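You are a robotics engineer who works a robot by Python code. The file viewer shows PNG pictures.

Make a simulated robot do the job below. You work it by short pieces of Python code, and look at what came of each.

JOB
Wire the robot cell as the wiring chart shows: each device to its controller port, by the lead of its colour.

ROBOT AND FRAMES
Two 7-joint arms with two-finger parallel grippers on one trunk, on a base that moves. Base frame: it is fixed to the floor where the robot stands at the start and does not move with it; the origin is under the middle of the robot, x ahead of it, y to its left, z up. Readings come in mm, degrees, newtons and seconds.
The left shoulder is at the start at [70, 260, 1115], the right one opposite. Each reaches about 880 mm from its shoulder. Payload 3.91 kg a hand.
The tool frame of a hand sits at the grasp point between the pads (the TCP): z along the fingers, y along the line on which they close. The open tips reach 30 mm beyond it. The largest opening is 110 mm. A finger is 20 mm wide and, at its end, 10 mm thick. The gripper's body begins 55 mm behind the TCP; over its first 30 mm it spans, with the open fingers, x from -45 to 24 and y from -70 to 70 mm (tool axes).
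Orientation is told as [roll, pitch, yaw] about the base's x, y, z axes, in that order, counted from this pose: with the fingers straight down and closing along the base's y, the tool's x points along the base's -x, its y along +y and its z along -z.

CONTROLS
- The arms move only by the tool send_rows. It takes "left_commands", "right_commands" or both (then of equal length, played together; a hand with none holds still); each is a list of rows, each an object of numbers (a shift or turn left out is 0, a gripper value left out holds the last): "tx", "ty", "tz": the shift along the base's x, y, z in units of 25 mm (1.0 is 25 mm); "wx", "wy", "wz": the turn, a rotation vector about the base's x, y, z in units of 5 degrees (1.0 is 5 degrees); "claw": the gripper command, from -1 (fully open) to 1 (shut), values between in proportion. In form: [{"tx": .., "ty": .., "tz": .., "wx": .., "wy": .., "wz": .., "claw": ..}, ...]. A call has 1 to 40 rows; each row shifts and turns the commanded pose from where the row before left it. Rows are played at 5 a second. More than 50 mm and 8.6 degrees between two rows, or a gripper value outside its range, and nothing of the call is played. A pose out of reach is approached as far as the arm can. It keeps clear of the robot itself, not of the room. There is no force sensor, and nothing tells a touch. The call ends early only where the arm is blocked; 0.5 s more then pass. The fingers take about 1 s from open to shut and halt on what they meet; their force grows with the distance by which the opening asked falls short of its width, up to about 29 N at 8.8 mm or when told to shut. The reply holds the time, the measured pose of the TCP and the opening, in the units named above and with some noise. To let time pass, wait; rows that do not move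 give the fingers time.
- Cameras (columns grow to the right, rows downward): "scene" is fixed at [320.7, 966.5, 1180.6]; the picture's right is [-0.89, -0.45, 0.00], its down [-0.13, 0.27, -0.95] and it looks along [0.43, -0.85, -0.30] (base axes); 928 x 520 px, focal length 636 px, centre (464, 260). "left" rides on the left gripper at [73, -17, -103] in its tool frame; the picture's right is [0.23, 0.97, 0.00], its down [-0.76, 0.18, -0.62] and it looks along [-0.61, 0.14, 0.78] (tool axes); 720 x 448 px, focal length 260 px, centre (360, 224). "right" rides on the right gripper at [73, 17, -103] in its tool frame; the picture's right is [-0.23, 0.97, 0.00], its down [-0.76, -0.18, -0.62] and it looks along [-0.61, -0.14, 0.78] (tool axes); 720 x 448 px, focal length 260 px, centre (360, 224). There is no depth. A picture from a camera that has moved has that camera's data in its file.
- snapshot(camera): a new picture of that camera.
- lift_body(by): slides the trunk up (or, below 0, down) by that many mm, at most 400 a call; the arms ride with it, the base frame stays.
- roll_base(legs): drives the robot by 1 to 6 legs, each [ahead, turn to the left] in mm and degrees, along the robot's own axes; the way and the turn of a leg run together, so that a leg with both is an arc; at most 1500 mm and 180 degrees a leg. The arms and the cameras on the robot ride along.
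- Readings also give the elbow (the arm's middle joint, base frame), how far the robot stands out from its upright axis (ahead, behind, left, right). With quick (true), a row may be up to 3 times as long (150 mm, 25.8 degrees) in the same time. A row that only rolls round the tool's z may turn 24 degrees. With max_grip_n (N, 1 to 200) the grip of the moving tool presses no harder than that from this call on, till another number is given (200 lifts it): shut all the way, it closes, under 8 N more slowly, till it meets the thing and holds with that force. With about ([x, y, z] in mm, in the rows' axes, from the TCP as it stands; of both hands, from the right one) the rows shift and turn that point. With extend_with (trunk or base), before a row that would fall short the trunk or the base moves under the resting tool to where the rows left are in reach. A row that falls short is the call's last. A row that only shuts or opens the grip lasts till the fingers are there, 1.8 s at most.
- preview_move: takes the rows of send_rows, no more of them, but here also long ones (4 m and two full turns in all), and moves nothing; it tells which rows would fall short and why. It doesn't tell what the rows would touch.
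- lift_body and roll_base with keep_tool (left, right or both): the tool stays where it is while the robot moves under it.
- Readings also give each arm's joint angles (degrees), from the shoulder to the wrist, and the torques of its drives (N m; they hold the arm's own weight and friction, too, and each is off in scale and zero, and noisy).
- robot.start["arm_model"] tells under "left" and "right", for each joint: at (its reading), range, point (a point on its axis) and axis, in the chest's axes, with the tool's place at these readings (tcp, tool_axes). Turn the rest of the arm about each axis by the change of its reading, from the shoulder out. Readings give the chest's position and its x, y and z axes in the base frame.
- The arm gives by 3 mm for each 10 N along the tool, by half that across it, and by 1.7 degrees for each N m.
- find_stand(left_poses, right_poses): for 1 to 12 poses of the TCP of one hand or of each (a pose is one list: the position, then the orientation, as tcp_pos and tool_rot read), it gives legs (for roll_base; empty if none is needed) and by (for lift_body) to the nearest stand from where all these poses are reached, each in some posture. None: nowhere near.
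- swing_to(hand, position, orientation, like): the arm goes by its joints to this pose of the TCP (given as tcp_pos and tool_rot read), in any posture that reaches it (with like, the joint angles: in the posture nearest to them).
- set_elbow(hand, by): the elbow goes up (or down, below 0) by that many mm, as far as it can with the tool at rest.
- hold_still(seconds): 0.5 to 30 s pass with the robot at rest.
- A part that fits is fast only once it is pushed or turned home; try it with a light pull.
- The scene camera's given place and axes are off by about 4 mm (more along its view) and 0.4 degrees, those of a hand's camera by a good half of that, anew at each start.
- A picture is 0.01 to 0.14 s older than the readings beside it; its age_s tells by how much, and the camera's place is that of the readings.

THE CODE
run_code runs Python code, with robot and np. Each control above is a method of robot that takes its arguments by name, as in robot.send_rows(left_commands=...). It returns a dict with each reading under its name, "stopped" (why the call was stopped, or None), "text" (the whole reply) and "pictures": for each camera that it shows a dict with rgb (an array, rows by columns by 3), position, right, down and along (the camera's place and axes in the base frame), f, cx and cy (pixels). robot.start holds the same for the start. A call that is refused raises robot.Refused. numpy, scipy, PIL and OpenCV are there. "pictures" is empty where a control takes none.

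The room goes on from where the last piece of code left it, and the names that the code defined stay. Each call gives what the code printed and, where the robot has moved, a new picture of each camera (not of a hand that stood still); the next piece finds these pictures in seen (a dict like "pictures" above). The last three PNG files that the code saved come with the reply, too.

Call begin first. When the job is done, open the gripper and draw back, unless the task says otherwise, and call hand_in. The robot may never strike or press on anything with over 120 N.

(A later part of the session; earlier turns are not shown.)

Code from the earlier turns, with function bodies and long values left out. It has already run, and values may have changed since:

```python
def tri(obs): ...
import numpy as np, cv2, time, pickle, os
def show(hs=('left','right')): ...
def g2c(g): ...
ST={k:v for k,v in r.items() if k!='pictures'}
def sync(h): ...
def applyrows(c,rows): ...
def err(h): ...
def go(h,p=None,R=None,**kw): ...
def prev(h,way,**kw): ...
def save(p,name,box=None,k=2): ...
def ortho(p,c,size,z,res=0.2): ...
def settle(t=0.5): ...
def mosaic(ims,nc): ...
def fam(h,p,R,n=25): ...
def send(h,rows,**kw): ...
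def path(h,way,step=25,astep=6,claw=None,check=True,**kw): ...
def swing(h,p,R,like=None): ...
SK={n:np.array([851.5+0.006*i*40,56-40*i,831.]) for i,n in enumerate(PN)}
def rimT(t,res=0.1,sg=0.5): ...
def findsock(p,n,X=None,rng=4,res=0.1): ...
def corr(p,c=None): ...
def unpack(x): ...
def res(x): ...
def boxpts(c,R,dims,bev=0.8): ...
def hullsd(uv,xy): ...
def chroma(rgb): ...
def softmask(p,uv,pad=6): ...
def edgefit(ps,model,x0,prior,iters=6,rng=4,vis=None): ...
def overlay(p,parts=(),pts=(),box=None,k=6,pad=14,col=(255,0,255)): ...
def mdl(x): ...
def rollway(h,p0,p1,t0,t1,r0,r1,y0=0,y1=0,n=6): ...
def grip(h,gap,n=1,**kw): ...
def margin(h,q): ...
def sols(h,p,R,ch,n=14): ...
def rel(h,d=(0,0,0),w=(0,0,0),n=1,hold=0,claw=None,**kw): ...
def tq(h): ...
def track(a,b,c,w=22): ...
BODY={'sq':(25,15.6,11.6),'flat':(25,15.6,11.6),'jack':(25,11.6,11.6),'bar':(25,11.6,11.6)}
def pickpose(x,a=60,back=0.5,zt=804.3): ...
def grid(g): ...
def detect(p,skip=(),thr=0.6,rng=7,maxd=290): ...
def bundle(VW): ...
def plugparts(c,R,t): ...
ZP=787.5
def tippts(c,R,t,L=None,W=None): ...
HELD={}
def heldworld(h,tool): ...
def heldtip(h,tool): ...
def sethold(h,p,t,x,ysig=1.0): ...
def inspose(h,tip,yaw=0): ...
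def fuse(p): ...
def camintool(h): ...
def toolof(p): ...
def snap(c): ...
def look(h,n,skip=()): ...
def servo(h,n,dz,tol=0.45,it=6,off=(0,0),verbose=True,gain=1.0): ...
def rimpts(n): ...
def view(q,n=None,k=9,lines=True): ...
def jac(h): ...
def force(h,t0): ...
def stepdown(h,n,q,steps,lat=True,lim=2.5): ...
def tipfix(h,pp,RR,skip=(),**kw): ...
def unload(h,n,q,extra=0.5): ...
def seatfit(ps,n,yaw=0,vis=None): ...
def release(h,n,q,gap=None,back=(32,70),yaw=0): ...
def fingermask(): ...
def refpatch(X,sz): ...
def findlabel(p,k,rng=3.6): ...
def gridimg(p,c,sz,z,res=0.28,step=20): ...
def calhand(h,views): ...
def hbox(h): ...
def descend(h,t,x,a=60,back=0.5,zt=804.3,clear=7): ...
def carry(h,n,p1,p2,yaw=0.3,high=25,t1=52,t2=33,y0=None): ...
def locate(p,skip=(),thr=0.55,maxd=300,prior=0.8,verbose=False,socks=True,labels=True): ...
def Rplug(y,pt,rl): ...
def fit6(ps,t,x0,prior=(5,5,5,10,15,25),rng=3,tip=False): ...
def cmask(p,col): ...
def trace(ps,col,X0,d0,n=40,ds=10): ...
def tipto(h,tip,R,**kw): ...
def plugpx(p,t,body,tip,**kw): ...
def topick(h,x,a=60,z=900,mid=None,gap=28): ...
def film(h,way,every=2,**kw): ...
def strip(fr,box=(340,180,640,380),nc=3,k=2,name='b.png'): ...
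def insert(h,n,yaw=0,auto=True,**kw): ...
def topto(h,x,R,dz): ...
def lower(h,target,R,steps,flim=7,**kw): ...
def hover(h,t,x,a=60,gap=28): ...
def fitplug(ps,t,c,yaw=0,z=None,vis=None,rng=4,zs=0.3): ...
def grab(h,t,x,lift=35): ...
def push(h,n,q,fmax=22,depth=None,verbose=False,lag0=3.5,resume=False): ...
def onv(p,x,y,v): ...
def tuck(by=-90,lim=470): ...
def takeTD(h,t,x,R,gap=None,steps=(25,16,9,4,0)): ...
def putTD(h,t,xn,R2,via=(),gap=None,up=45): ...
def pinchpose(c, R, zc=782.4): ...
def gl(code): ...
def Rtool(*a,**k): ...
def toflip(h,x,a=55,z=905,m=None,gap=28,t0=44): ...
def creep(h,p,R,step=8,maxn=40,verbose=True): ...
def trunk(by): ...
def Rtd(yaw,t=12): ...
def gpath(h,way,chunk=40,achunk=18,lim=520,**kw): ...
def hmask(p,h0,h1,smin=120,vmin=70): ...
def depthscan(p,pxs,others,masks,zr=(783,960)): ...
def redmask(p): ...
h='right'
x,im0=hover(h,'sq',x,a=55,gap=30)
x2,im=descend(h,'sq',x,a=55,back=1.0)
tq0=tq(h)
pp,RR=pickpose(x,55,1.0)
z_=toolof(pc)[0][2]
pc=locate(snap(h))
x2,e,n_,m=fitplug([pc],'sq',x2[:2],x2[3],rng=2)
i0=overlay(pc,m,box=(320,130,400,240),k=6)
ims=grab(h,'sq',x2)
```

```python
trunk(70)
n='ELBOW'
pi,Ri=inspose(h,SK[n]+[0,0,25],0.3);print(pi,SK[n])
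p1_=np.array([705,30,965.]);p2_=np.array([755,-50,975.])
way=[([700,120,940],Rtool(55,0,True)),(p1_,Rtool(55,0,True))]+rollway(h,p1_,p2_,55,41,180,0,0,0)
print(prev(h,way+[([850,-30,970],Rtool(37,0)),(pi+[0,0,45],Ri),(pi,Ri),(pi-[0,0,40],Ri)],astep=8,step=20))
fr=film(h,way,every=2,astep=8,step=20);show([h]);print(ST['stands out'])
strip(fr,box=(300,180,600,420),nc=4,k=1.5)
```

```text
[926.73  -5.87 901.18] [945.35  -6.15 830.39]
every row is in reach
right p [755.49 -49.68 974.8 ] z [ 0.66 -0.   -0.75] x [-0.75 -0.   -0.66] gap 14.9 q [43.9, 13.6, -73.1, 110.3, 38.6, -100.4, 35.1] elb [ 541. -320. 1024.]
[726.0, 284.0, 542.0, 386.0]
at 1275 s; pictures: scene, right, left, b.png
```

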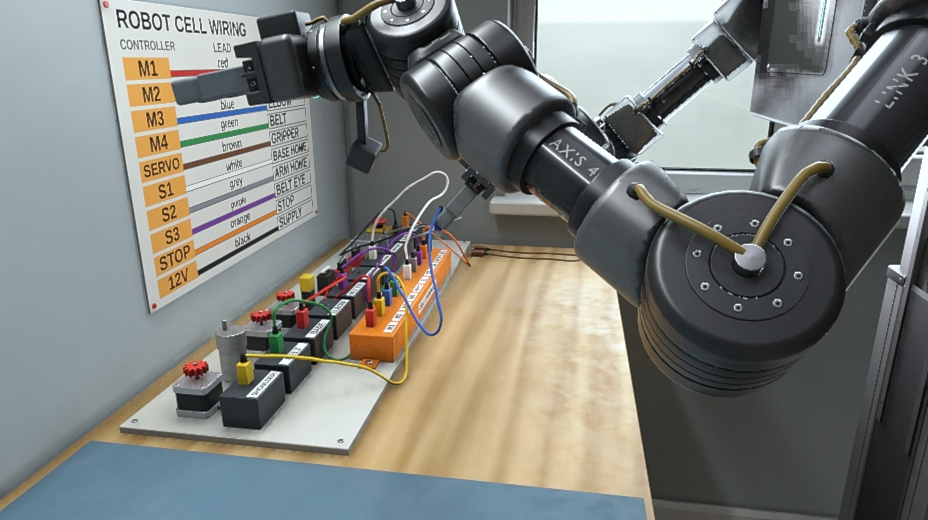

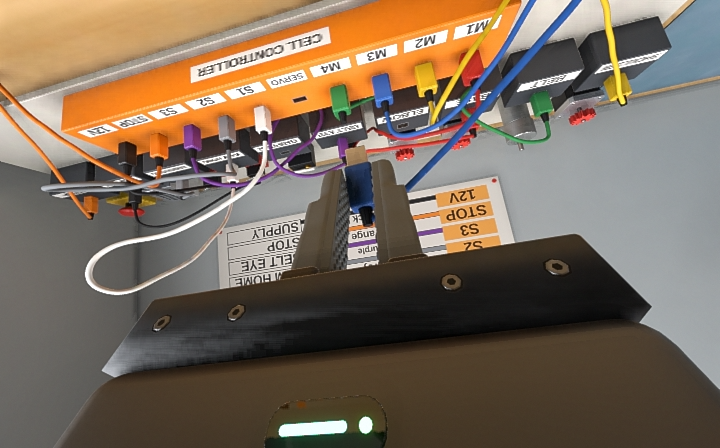

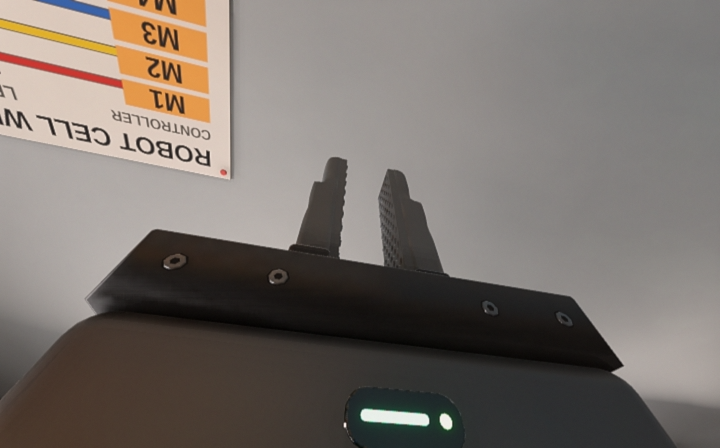

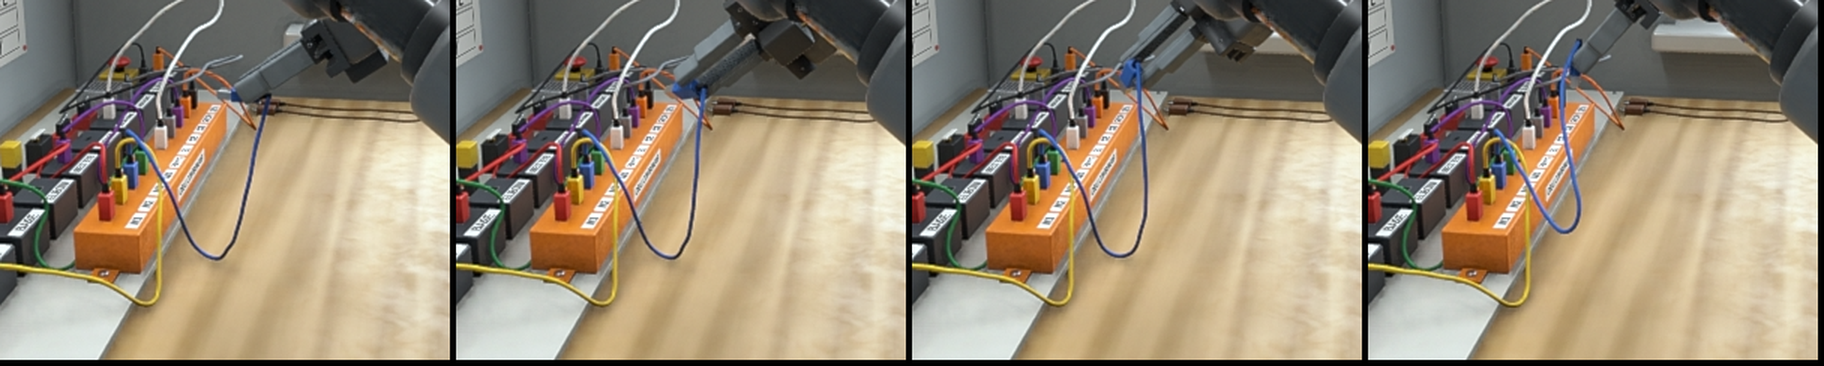

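```python
fr=film(h,[([810,-35,975],Rtool(38,0)),([870,-18,968],Ri),(pi+[4,0,42],Ri),(pi+[4,0,10],Ri)],every=1,astep=8,step=20);show([h])
strip(fr,box=(240,180,520,400),nc=4,k=1.6)
va=locate(snap(h));save(overlay(va,box=(120,0,600,260),k=3),'a.png',k=1)
```

```text
right p [931.13  -6.61 912.5 ] z [ 0.57  0.   -0.82] x [-0.82 -0.   -0.58] gap 14.8 q [44.4, -15.2, -29.7, 53.5, 22.3, -67.6, 11.2] elb [ 549. -144. 1045.]
at 1281 s; pictures: scene, right, b.png, a.png
```

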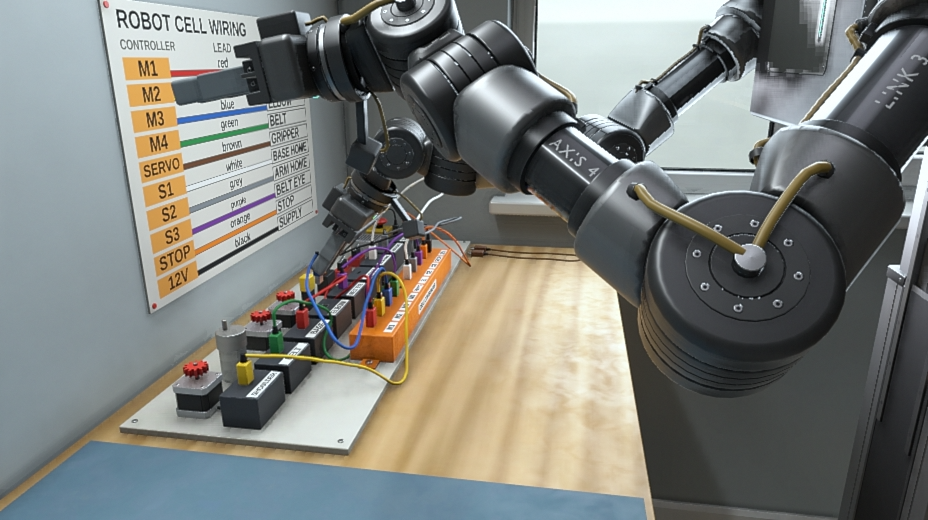

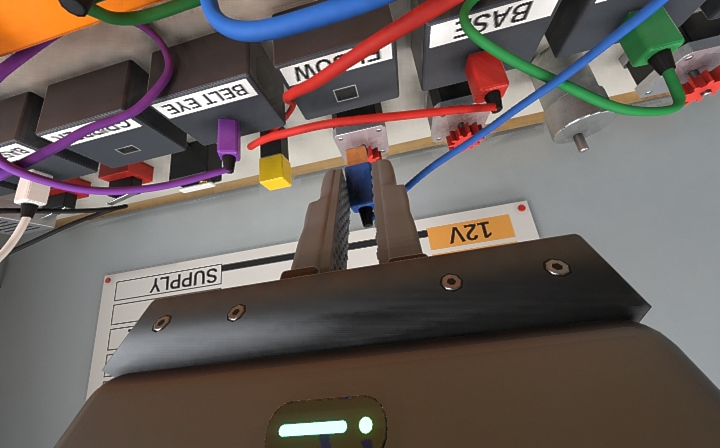

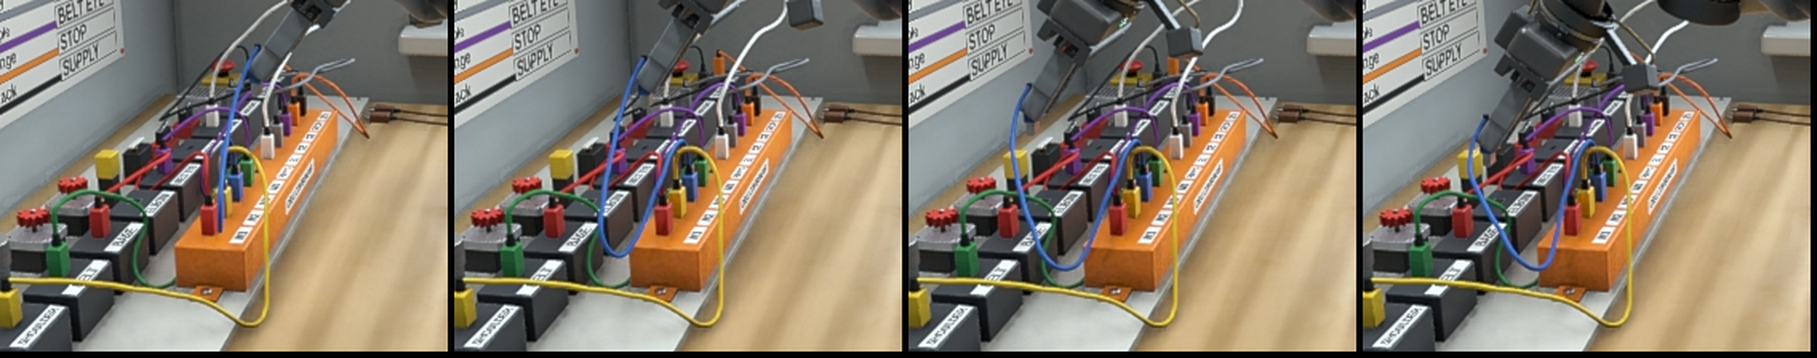

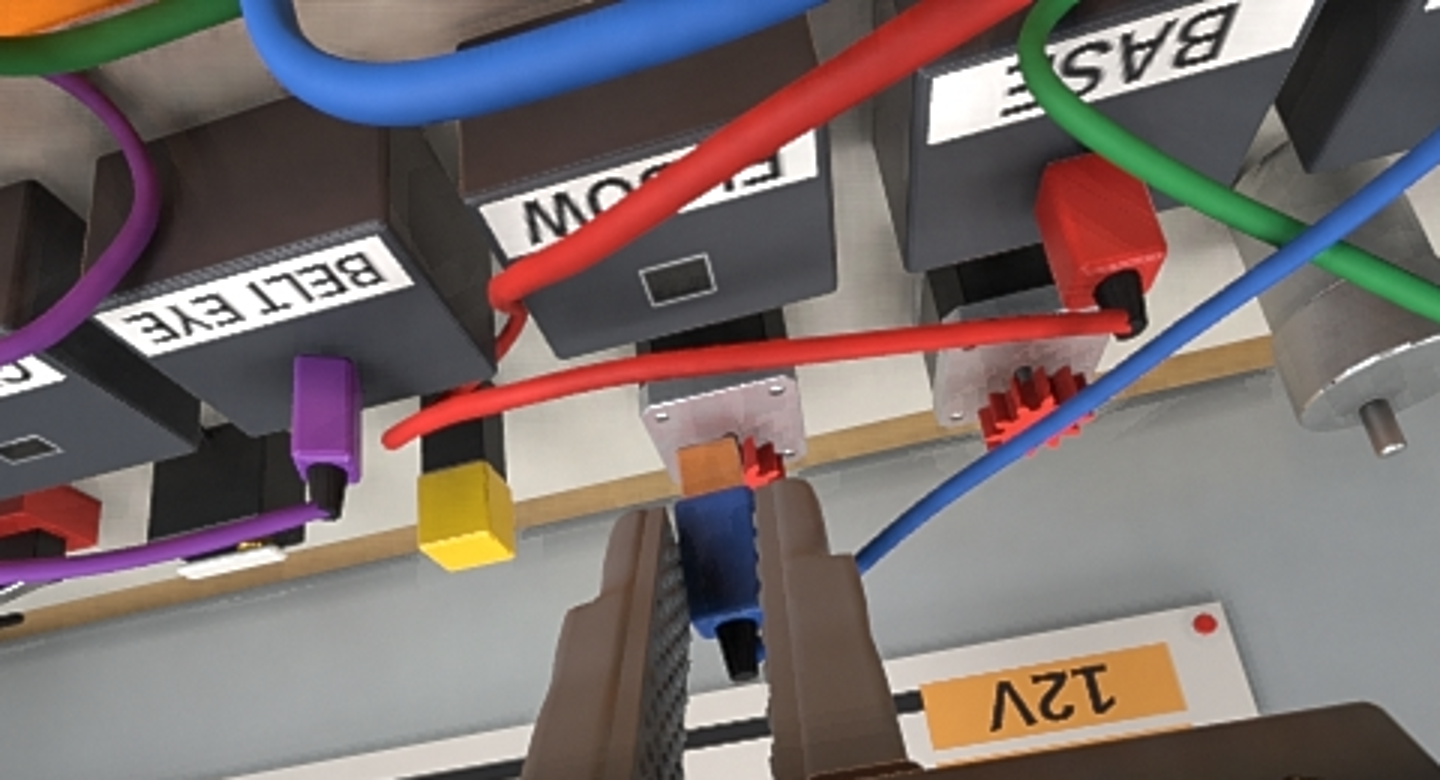

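```python
tq0=tq(h)
path(h,[(pi,Ri)],step=8)
q=servo(h,n,14,tol=1,it=3,verbose=False);print(q['e'],len(q['ob']),force(h,tq0))
q=servo(h,n,4,verbose=False);print('above',q['e'],len(q['ob']),force(h,tq0))
save(mosaic([view(q,n,8),view(q,n,8,False)],2),'a.png',k=1)
```

```text
[ 0.21  0.41 14.6 ] 6 [ 0.67  1.13 -1.59]
above [ 0.07 -0.13  3.63] 6 [ 1.22  0.68 -1.32]
at 1285 s; pictures: scene, right, a.png
```

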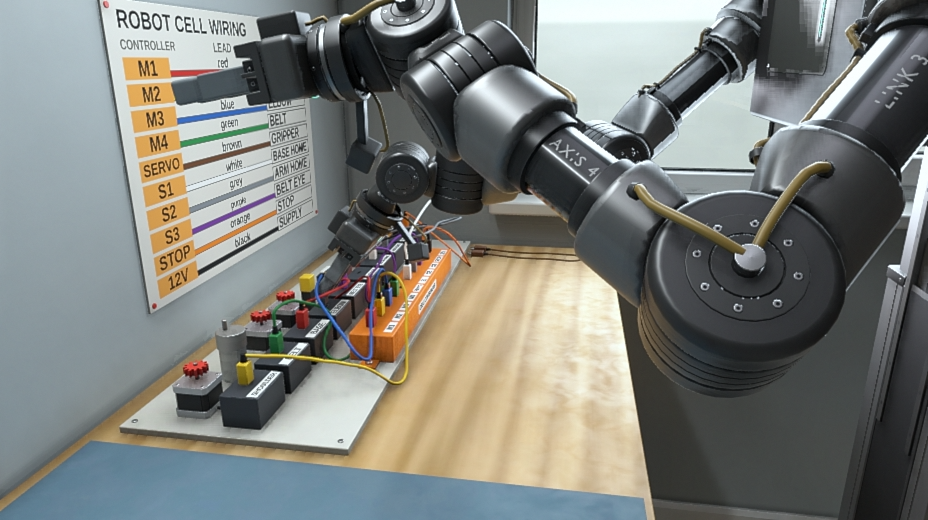

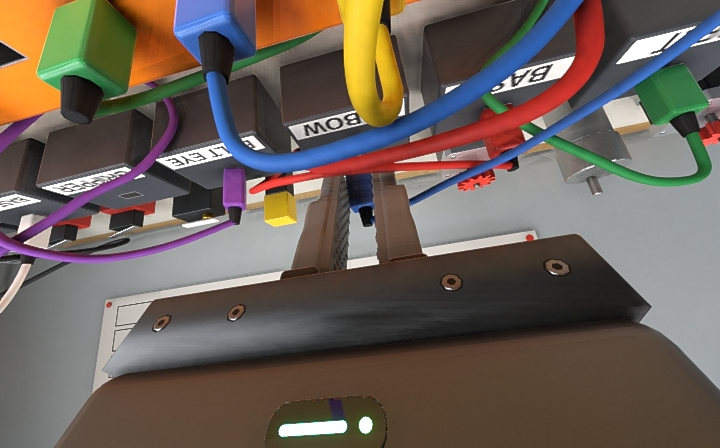

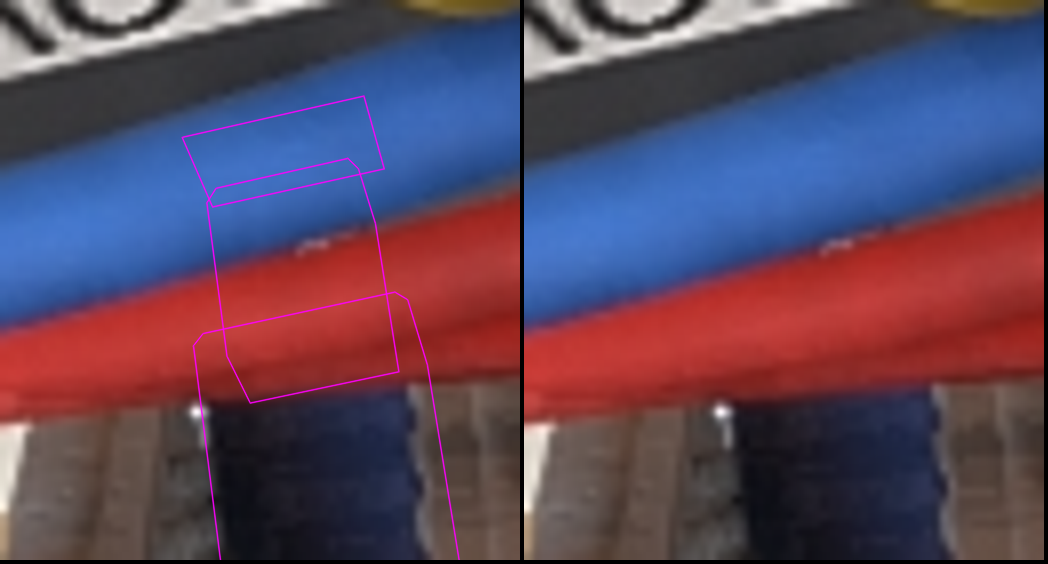

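```python
print([o[0] if isinstance(o,(tuple,list)) else o for o in q['ob']][:8] if not isinstance(q['ob'],dict) else list(q['ob']))
q,state=push(h,n,q);print(state)
save(mosaic([view(q,n,8),view(q,n,8,False)],2),'a.png',k=1)
```

```text
[array([ 946.2 , -166.15,  830.39]), array([923.49, 133.85, 830.39]), array([924.35, -26.15, 830.39]), array([ 924.77, -106.15,  830.39]), array([924.77, -86.15, 830.39]), array([ 925.2 , -186.15,  830.39])]
2.5/-3N 1.0/-2N -0.2/-1N -1.2/0N -2.5/1N -3.0/3N -5.9/1N -6.3/3N -7.1/4N -7.9/7N -10.8/6N -12.2/5N -12.5/6N -12.5/8N
home [  0.02  -0.21 -12.53] marks 6 F [-6.3 -2.1 -7.7]
home
at 1293 s; pictures: scene, right, a.png
```

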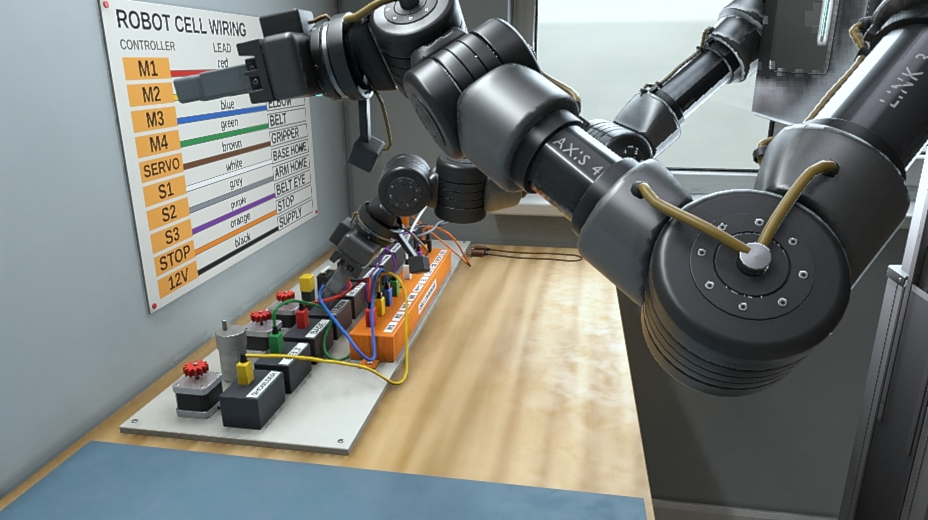

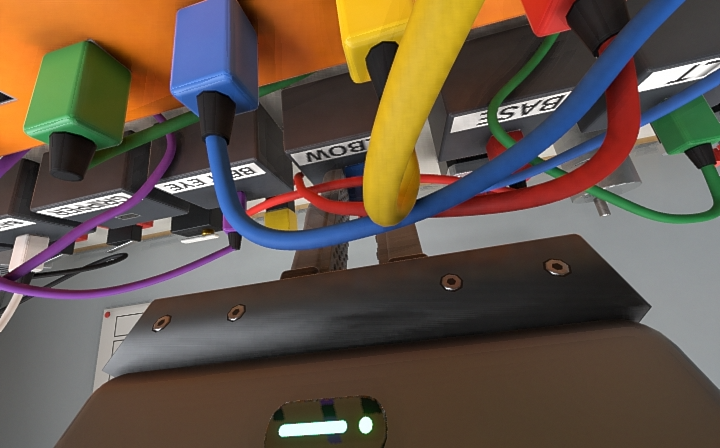

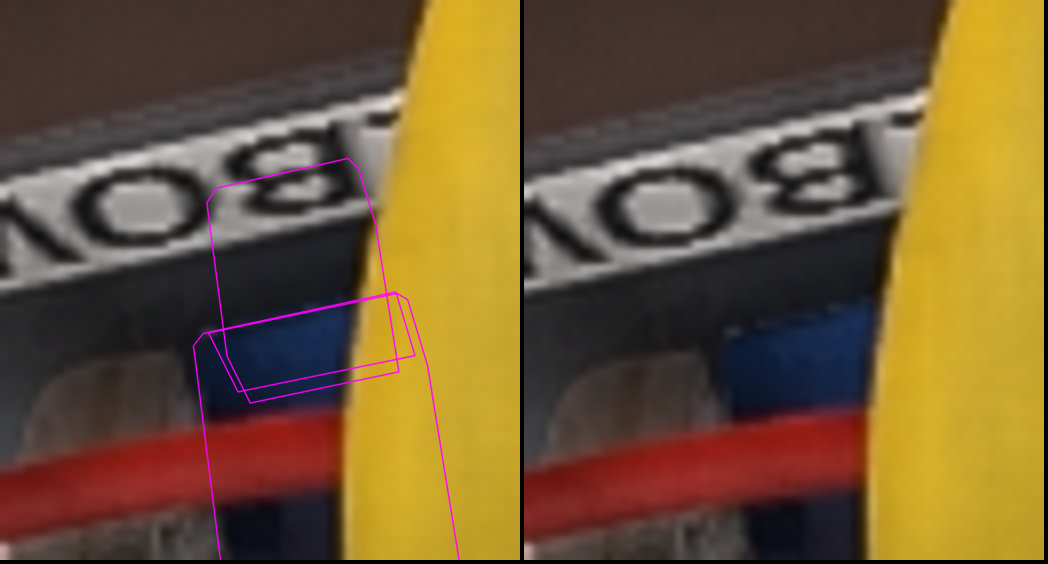

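```python
im=release(h,n,q);save(im,'a.png',k=1);show([h])
```

```text
unloaded [  0.07  -0.25 -12.71] [ 0.5 -1.5 -1.4]
gap under body [ 0.26 -0.17 -0.05] 0.3339050659804146 8
right p [868.33  -6.34 948.1 ] z [ 0.57  0.   -0.82] x [-0.82 -0.01 -0.57] gap 24.8 q [39.6, -8.7, -43.3, 76.1, 33.9, -84.5, 9.7] elb [ 530. -179. 1015.]
at 1297 s; pictures: scene, right, a.png
```

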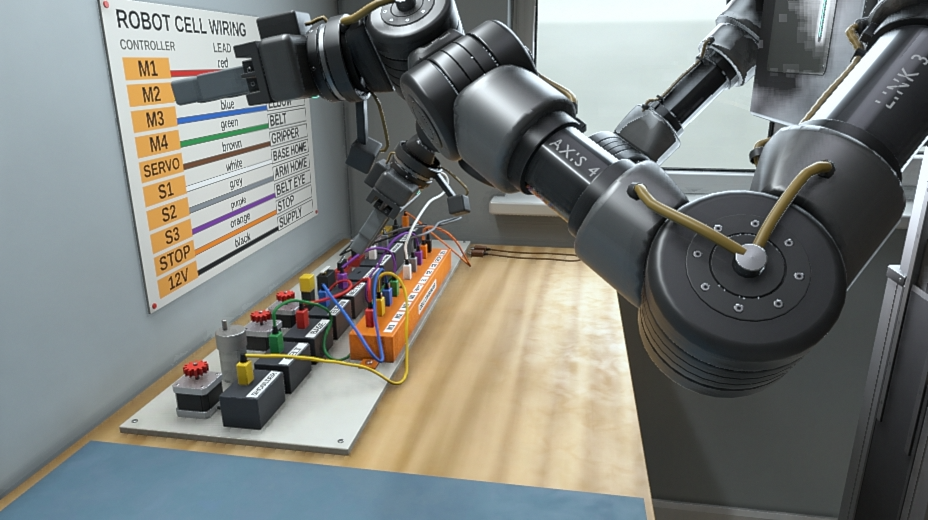

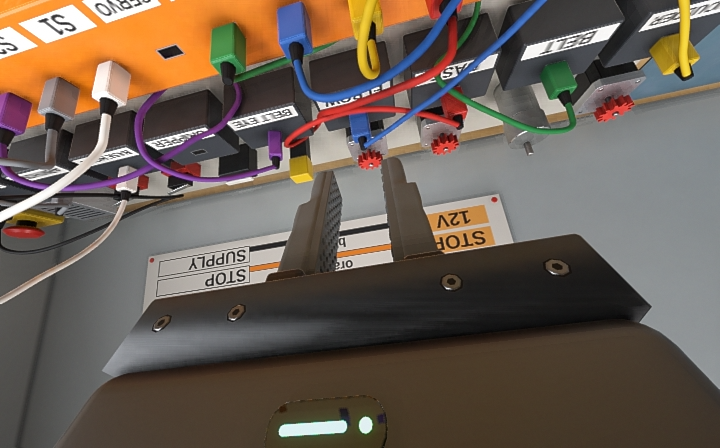

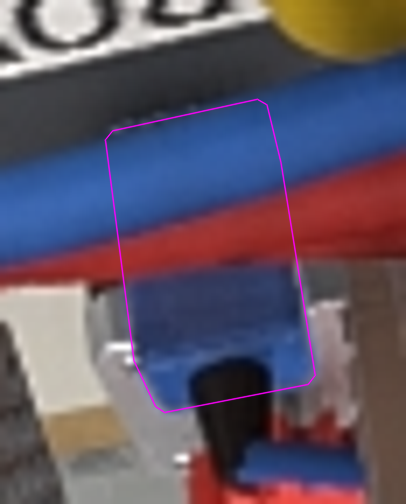

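```python
path(h,[([800,-20,985],Rtool(40,0))],step=20)
trunk(35);show([h])
gpath(h,[([735,-80,965],Rtool(42,0)),([700,-200,920],Rtool(36,0)),([690,-330,900],Rtool(30,-10))],astep=8,step=25,claw=g2c(26));show([h]);print(ST['stands out'])
va=locate(snap(h),verbose=True)
gpath(h,[([735,-395,880],Rtool(22,-15))],astep=8,step=20);show([h]);print(ST['stands out'])
vb=locate(snap(h),verbose=True)
save(mosaic([overlay(va,box=(0,0,400,448),k=2),overlay(vb,box=(0,0,400,448),k=2)],2),'a.png',k=1)
```

```text
right p [ 799.53  -17.96 1021.  ] z [ 0.64  0.   -0.77] x [-0.77  0.   -0.64] gap 24.8 q [44.1, 4.3, -65.4, 98.2, 43.8, -98.0, 21.9] elb [ 551. -262. 1056.]
right p [ 688.65 -329.51  900.5 ] z [ 0.49 -0.09 -0.87] x [-0.85  0.15 -0.5 ] gap 26.4 q [4.3, 13.5, -14.6, 116.9, 55.6, -90.8, -28.1] elb [ 336. -342.  950.]
[726.0, 284.0, 542.0, 407.0]
0 marks [0. 0. 0. 0. 0. 0.] res None
right p [ 734.36 -395.74  880.5 ] z [ 0.36 -0.1  -0.93] x [-0.9   0.24 -0.37] gap 26.4 q [14.4, 9.0, 0.0, 99.2, 52.6, -94.2, -37.3] elb [ 401. -320.  965.]
[725.0, 284.0, 542.0, 451.0]
4 marks [ 0.67 -0.28  0.09 -0.01 -0.01 -0.01] res 0.026304288490621275
at 1313 s; pictures: scene, right, left, a.png
```

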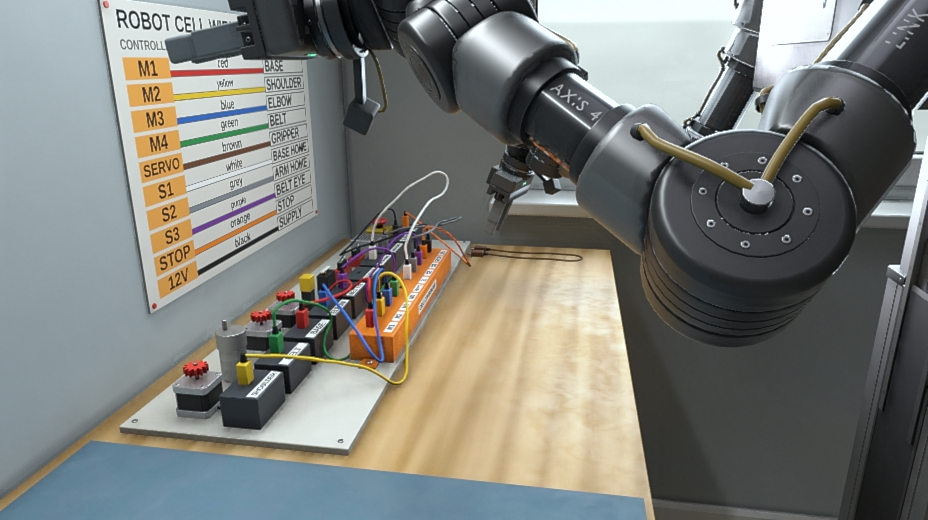

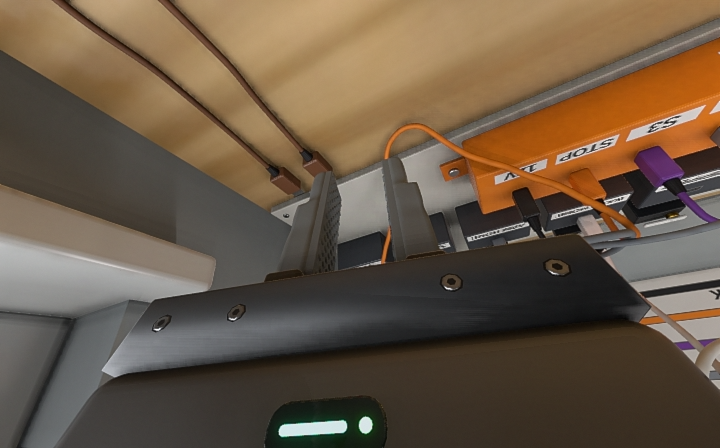

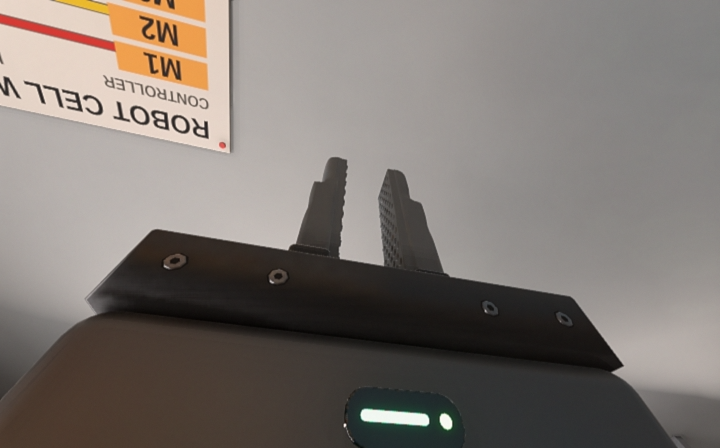

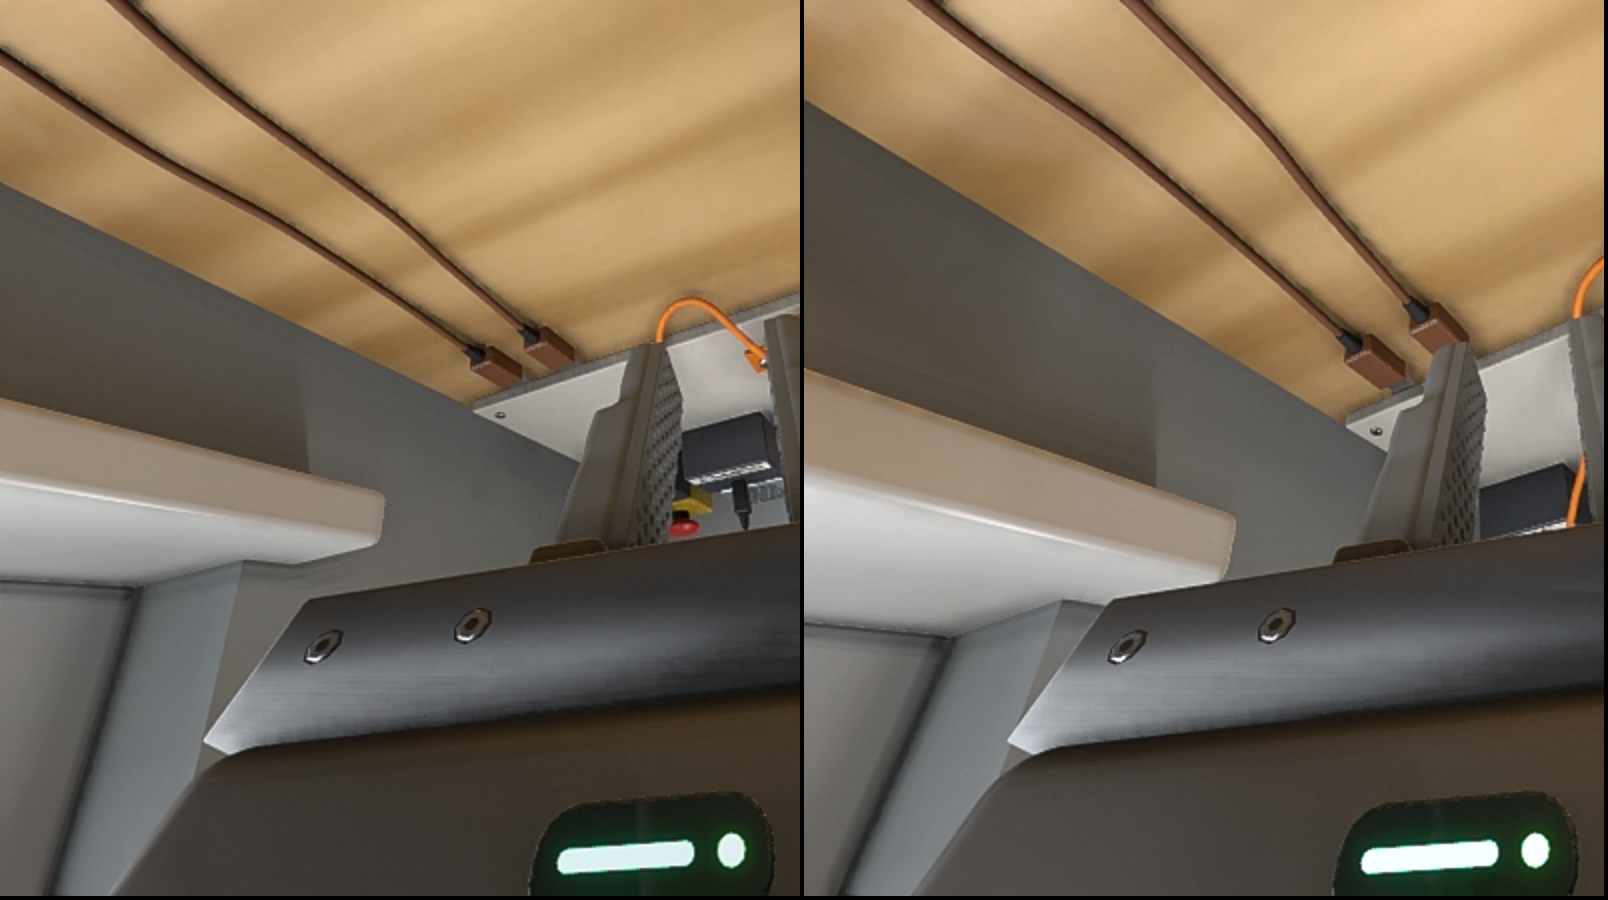

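```python
import inspect
print(tri([(va,192,247),(vb,216,257)]))
print(tri([(va,189,272),(vb,210,290)]))
print(tri([(va,275,173),(vb,316,164)]))
print(tri([(va,248,184),(vb,286,181)]))
```

```text
(array([ 767.21, -548.3 ,  852.42]), [[0.4, -0.2], [-0.5, 0.2]])
(array([ 777.35, -562.08,  875.5 ]), [[0.1, -0.0], [-0.1, 0.1]])
(array([ 781.7 , -454.78,  783.3 ]), [[-0.6, -0.2], [0.8, 0.2]])
(array([ 781.36, -490.1 ,  786.5 ]), [[0.5, 0.1], [-0.6, -0.1]])
at 1313 s; pictures: none, as the robot has not moved
```

```python
from PIL import Image
Image.fromarray(va['rgb']).resize((1440,896),Image.LANCZOS).save('a.png')
Image.fromarray(vb['rgb']).resize((1440,896),Image.LANCZOS).save('b.png')
s=snap('scene');Image.fromarray(s['rgb']).resize((1856,1040),Image.LANCZOS).save('c.png')
print(va.keys())
```

```text
dict_keys(['position', 'right', 'down', 'along', 'f', 'cx', 'cy', 'age_s', 'rgb', 'tool', 'cmd', 'hand', 'raw0', 'raw', 'shift', 'ob'])
at 1313 s; pictures: a.png, b.png, c.png
```

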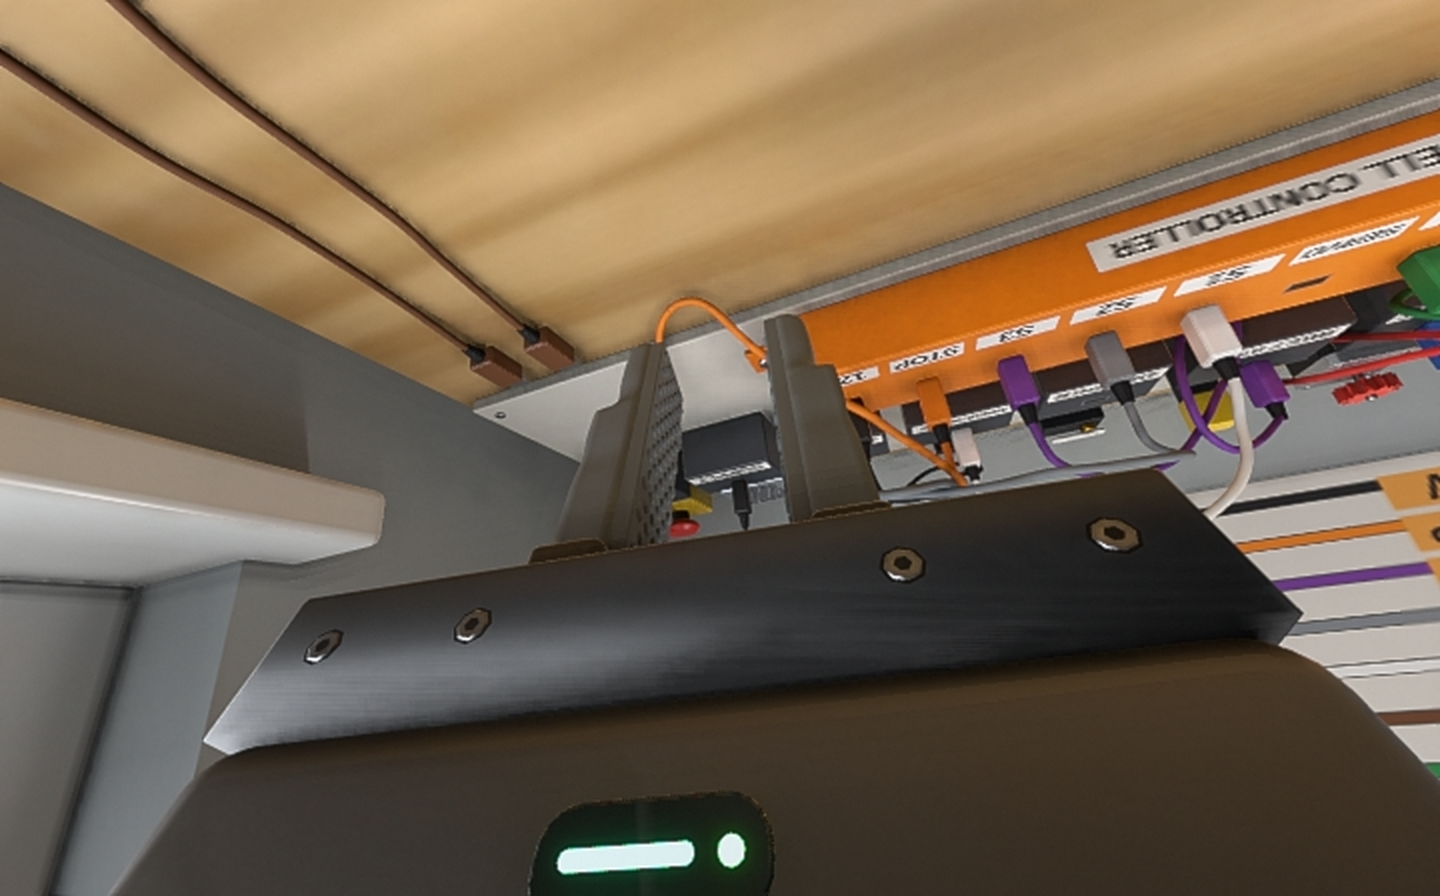

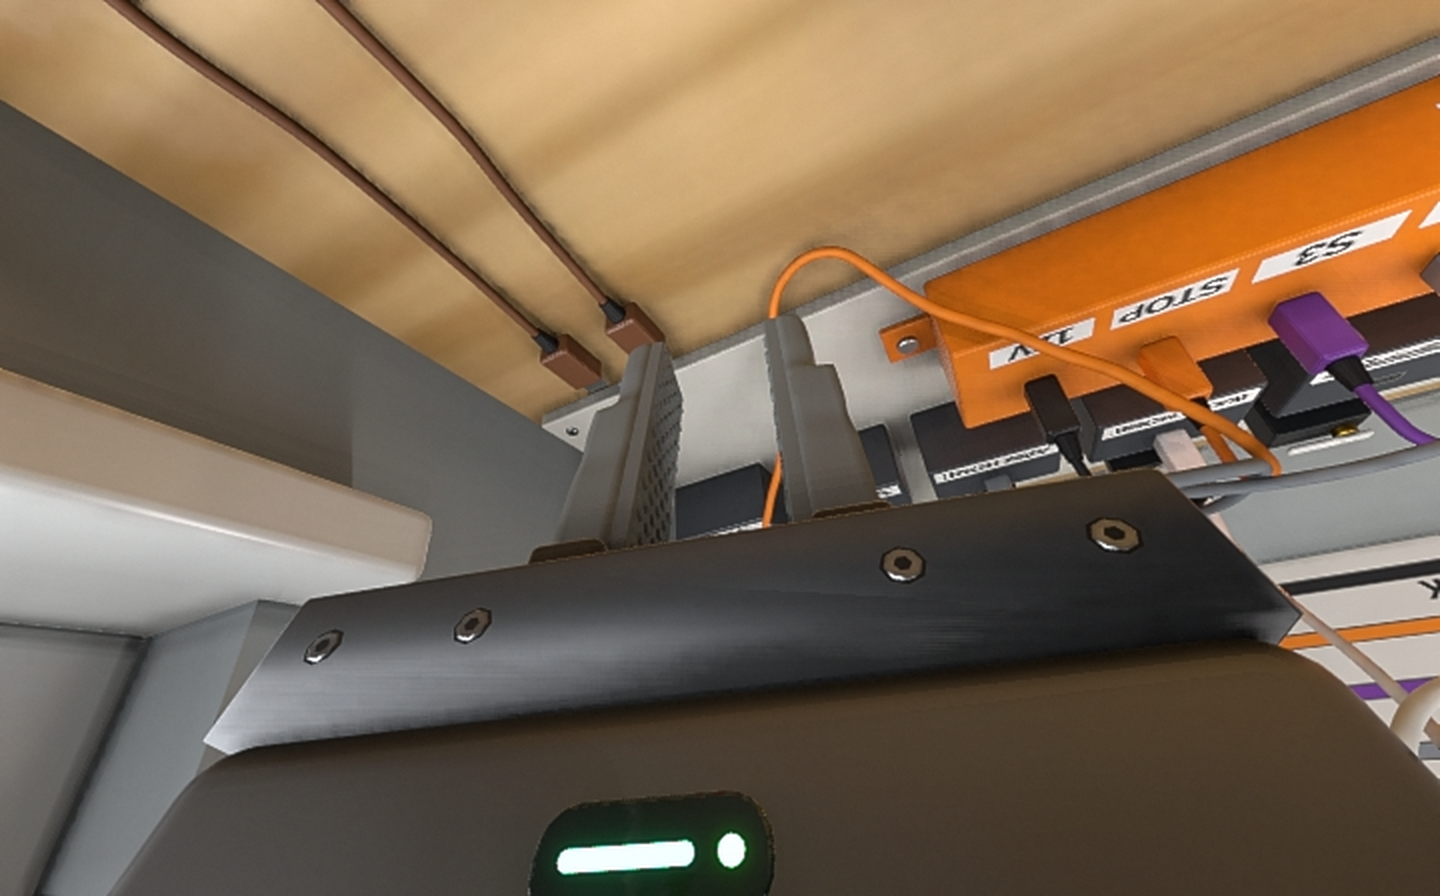

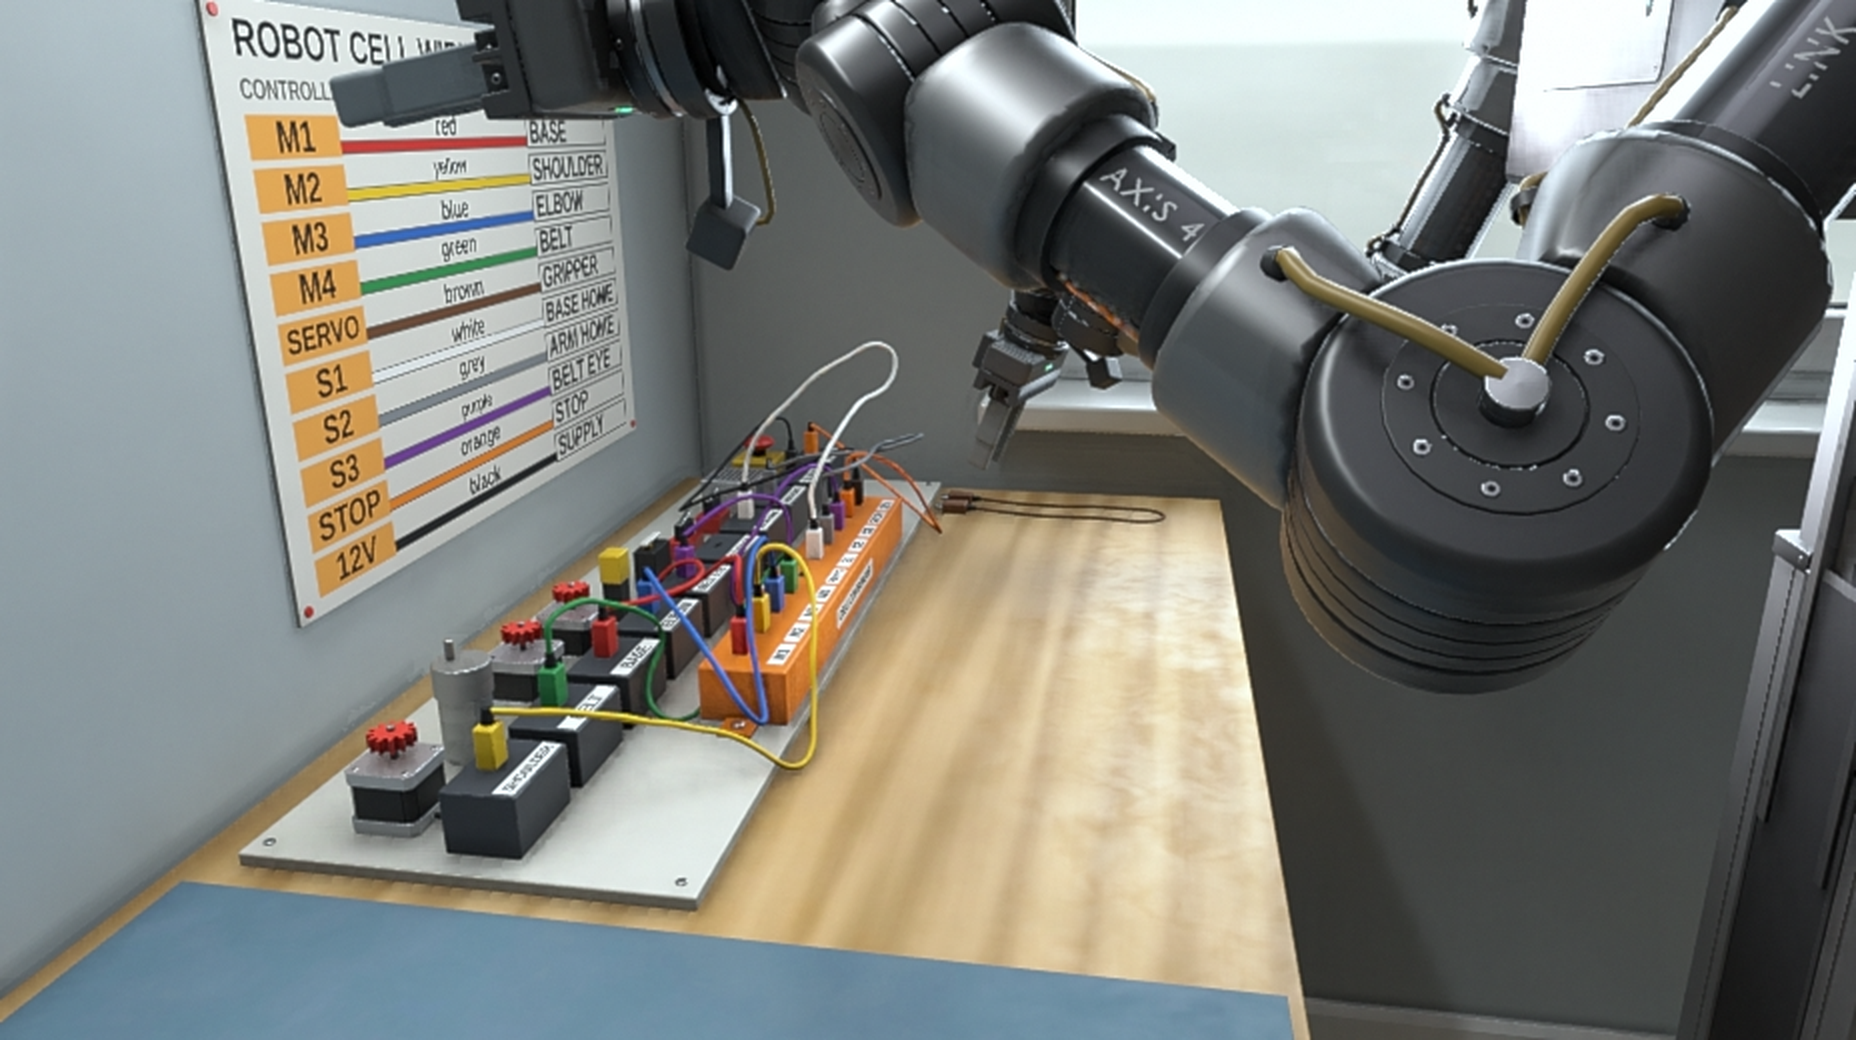

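```python
def ray_(p,x,y):
    d=np.array(p['along'])+np.array(p['right'])*(x-p['cx'])/p['f']+np.array(p['down'])*(y-p['cy'])/p['f']
    return np.array(p['position'],float),d
def vz(a,b):
    (o1,d1),(o2,d2)=a,b
    t=np.linalg.solve(np.array([d1[1:],-d2[1:]]).T,(o2-o1)[1:]);return (o1+t[0]*d1).round(1),(o2+t[1]*d2).round(1)
save(s,'a.png',(470,160,600,260),8)
print(s['position'])
for sp in [(540,215),(900,225)]:
  for pp,px in [(va,(100,225)),(va,(5,200)),(vb,(100,219))]:
    print('bottom',vz(ray_(s,*sp),ray_(pp,*px)))
for sp in [(540,204),(900,214)]:
  for pp,px in [(va,(100,255)),(va,(5,240)),(vb,(100,262))]:
    print('top',vz(ray_(s,*sp),ray_(pp,*px)))
```

```text
[ 586.36  832.56 1180.6 ]
bottom (array([ 658.4, -522.6,  863.4]), array([ 677.1, -522.6,  863.4]))
bottom (array([ 658. , -516.8,  864.8]), array([ 632. , -516.8,  864.8]))
bottom (array([ 658.9, -532.4,  861.1]), array([ 685.2, -532.4,  861.1]))
bottom (array([ -26.1, -468.5,  884.5]), array([ 654.2, -468.5,  884.5]))
bottom (array([ -24.1, -464.2,  885.5]), array([ 619.8, -464.2,  885.5]))
bottom (array([ -39.8, -497.6,  877.9]), array([ 676.2, -497.6,  877.9]))
top (array([ 657.2, -485.5,  895.8]), array([ 665.1, -485.5,  895.8]))
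top (array([ 657.4, -489.1,  895. ]), array([ 630.4, -489.1,  895. ]))
top (array([ 659.2, -522.9,  887.7]), array([ 690. , -522.9,  887.7]))
top (array([   5.2, -410.1,  918.2]), array([ 631.8, -410.1,  918.2]))
top (array([   4.2, -412.1,  917.7]), array([ 610.7, -412.1,  917.7]))
top (array([ -25.8, -476.2,  904.2]), array([ 676. , -476.2,  904.2]))
at 1313 s; pictures: a.png
```

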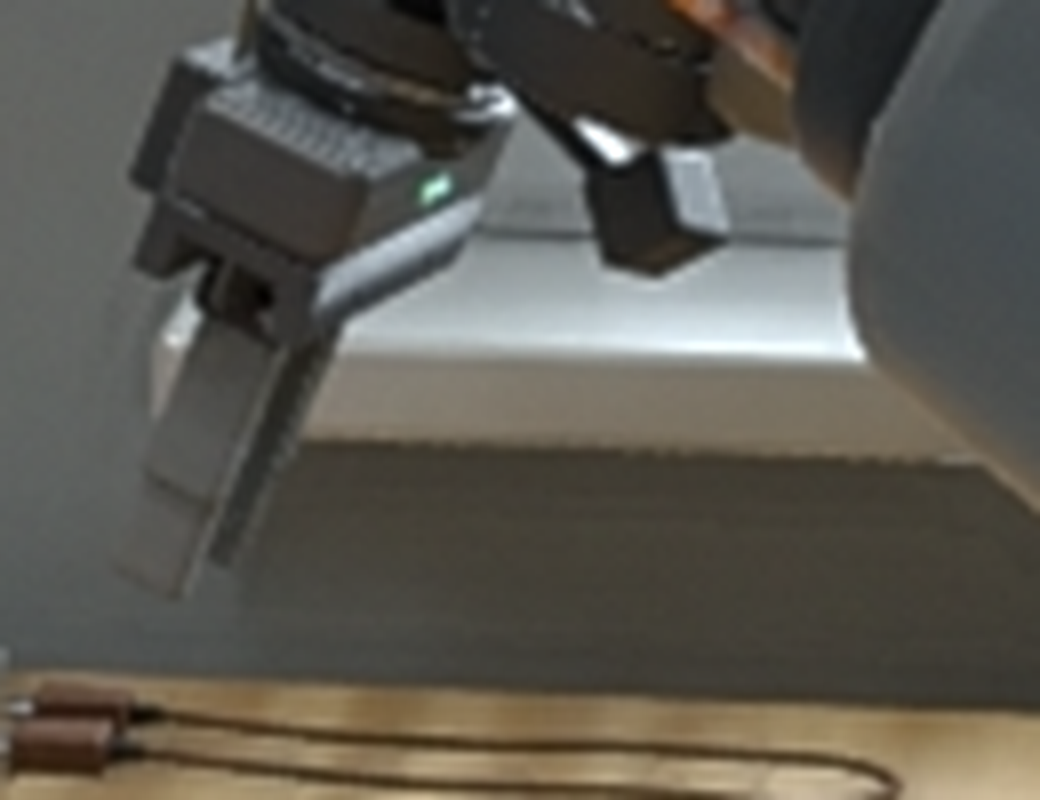

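```python
print(tri([(va,192,247),(vb,216,257),(s,488.8,213.0)]))
print(tri([(va,189,270),(vb,211,288),(s,489.4,203.1)]))
# sill bottom front edge as intersection of planes
def plane_(p,a,b):
    o,d1=ray_(p,*a);_,d2=ray_(p,*b);n=np.cross(d1,d2);return n/np.linalg.norm(n),o
def line_(P,Q,us):
    out=[]
    for u in us:
        A=np.array([P[0],Q[0],[1,0,0]]);b=np.array([P[0]@P[1],Q[0]@Q[1],u]);out.append(np.linalg.solve(A,b).round(1))
    return out
Ps=plane_(s,(508,215.3),(590,218))
for pp,a,b in [(va,(0,198.5),(188,245.5)),(vb,(0,184.5),(210,255.5))]:
    print(line_(Ps,plane_(pp,a,b),(600,700,760)))
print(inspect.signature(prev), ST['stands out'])
print(BODY)
```

```text
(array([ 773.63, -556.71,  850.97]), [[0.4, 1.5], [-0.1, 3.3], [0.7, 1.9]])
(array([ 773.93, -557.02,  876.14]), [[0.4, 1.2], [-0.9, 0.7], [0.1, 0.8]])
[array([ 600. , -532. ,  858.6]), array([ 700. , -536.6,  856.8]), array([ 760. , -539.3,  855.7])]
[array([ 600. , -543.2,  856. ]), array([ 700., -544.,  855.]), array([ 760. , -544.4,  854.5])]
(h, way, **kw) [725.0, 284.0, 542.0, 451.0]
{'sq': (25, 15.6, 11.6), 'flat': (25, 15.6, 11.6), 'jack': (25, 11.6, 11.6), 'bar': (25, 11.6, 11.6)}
at 1313 s; pictures: none, as the robot has not moved
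```

```python
h='right';t='flat'
Rg=Rtd(-3)
xb=np.array([781.6,-455,ZP,0.])
tg=topto(h,xb,Rg,45)
print(prev(h,[(tg,Rg)]))
gpath(h,[(tg,Rg)],chunk=25,lim=530)
show([h]);print(ST['stands out'])
p=snap(h);p=locate(p) if False else p
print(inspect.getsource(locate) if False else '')
try:
    r_=locate(p);print(type(r_))
except Exception as e: print('loc',e)
Image.fromarray(p['rgb']).resize((1440,896),Image.LANCZOS).save('a.png')
```

```text
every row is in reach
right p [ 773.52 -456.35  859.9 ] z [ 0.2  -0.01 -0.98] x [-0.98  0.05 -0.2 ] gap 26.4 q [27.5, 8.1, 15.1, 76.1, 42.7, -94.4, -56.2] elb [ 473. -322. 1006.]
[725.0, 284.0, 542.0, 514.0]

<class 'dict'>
at 1315 s; pictures: scene, right, a.png
```

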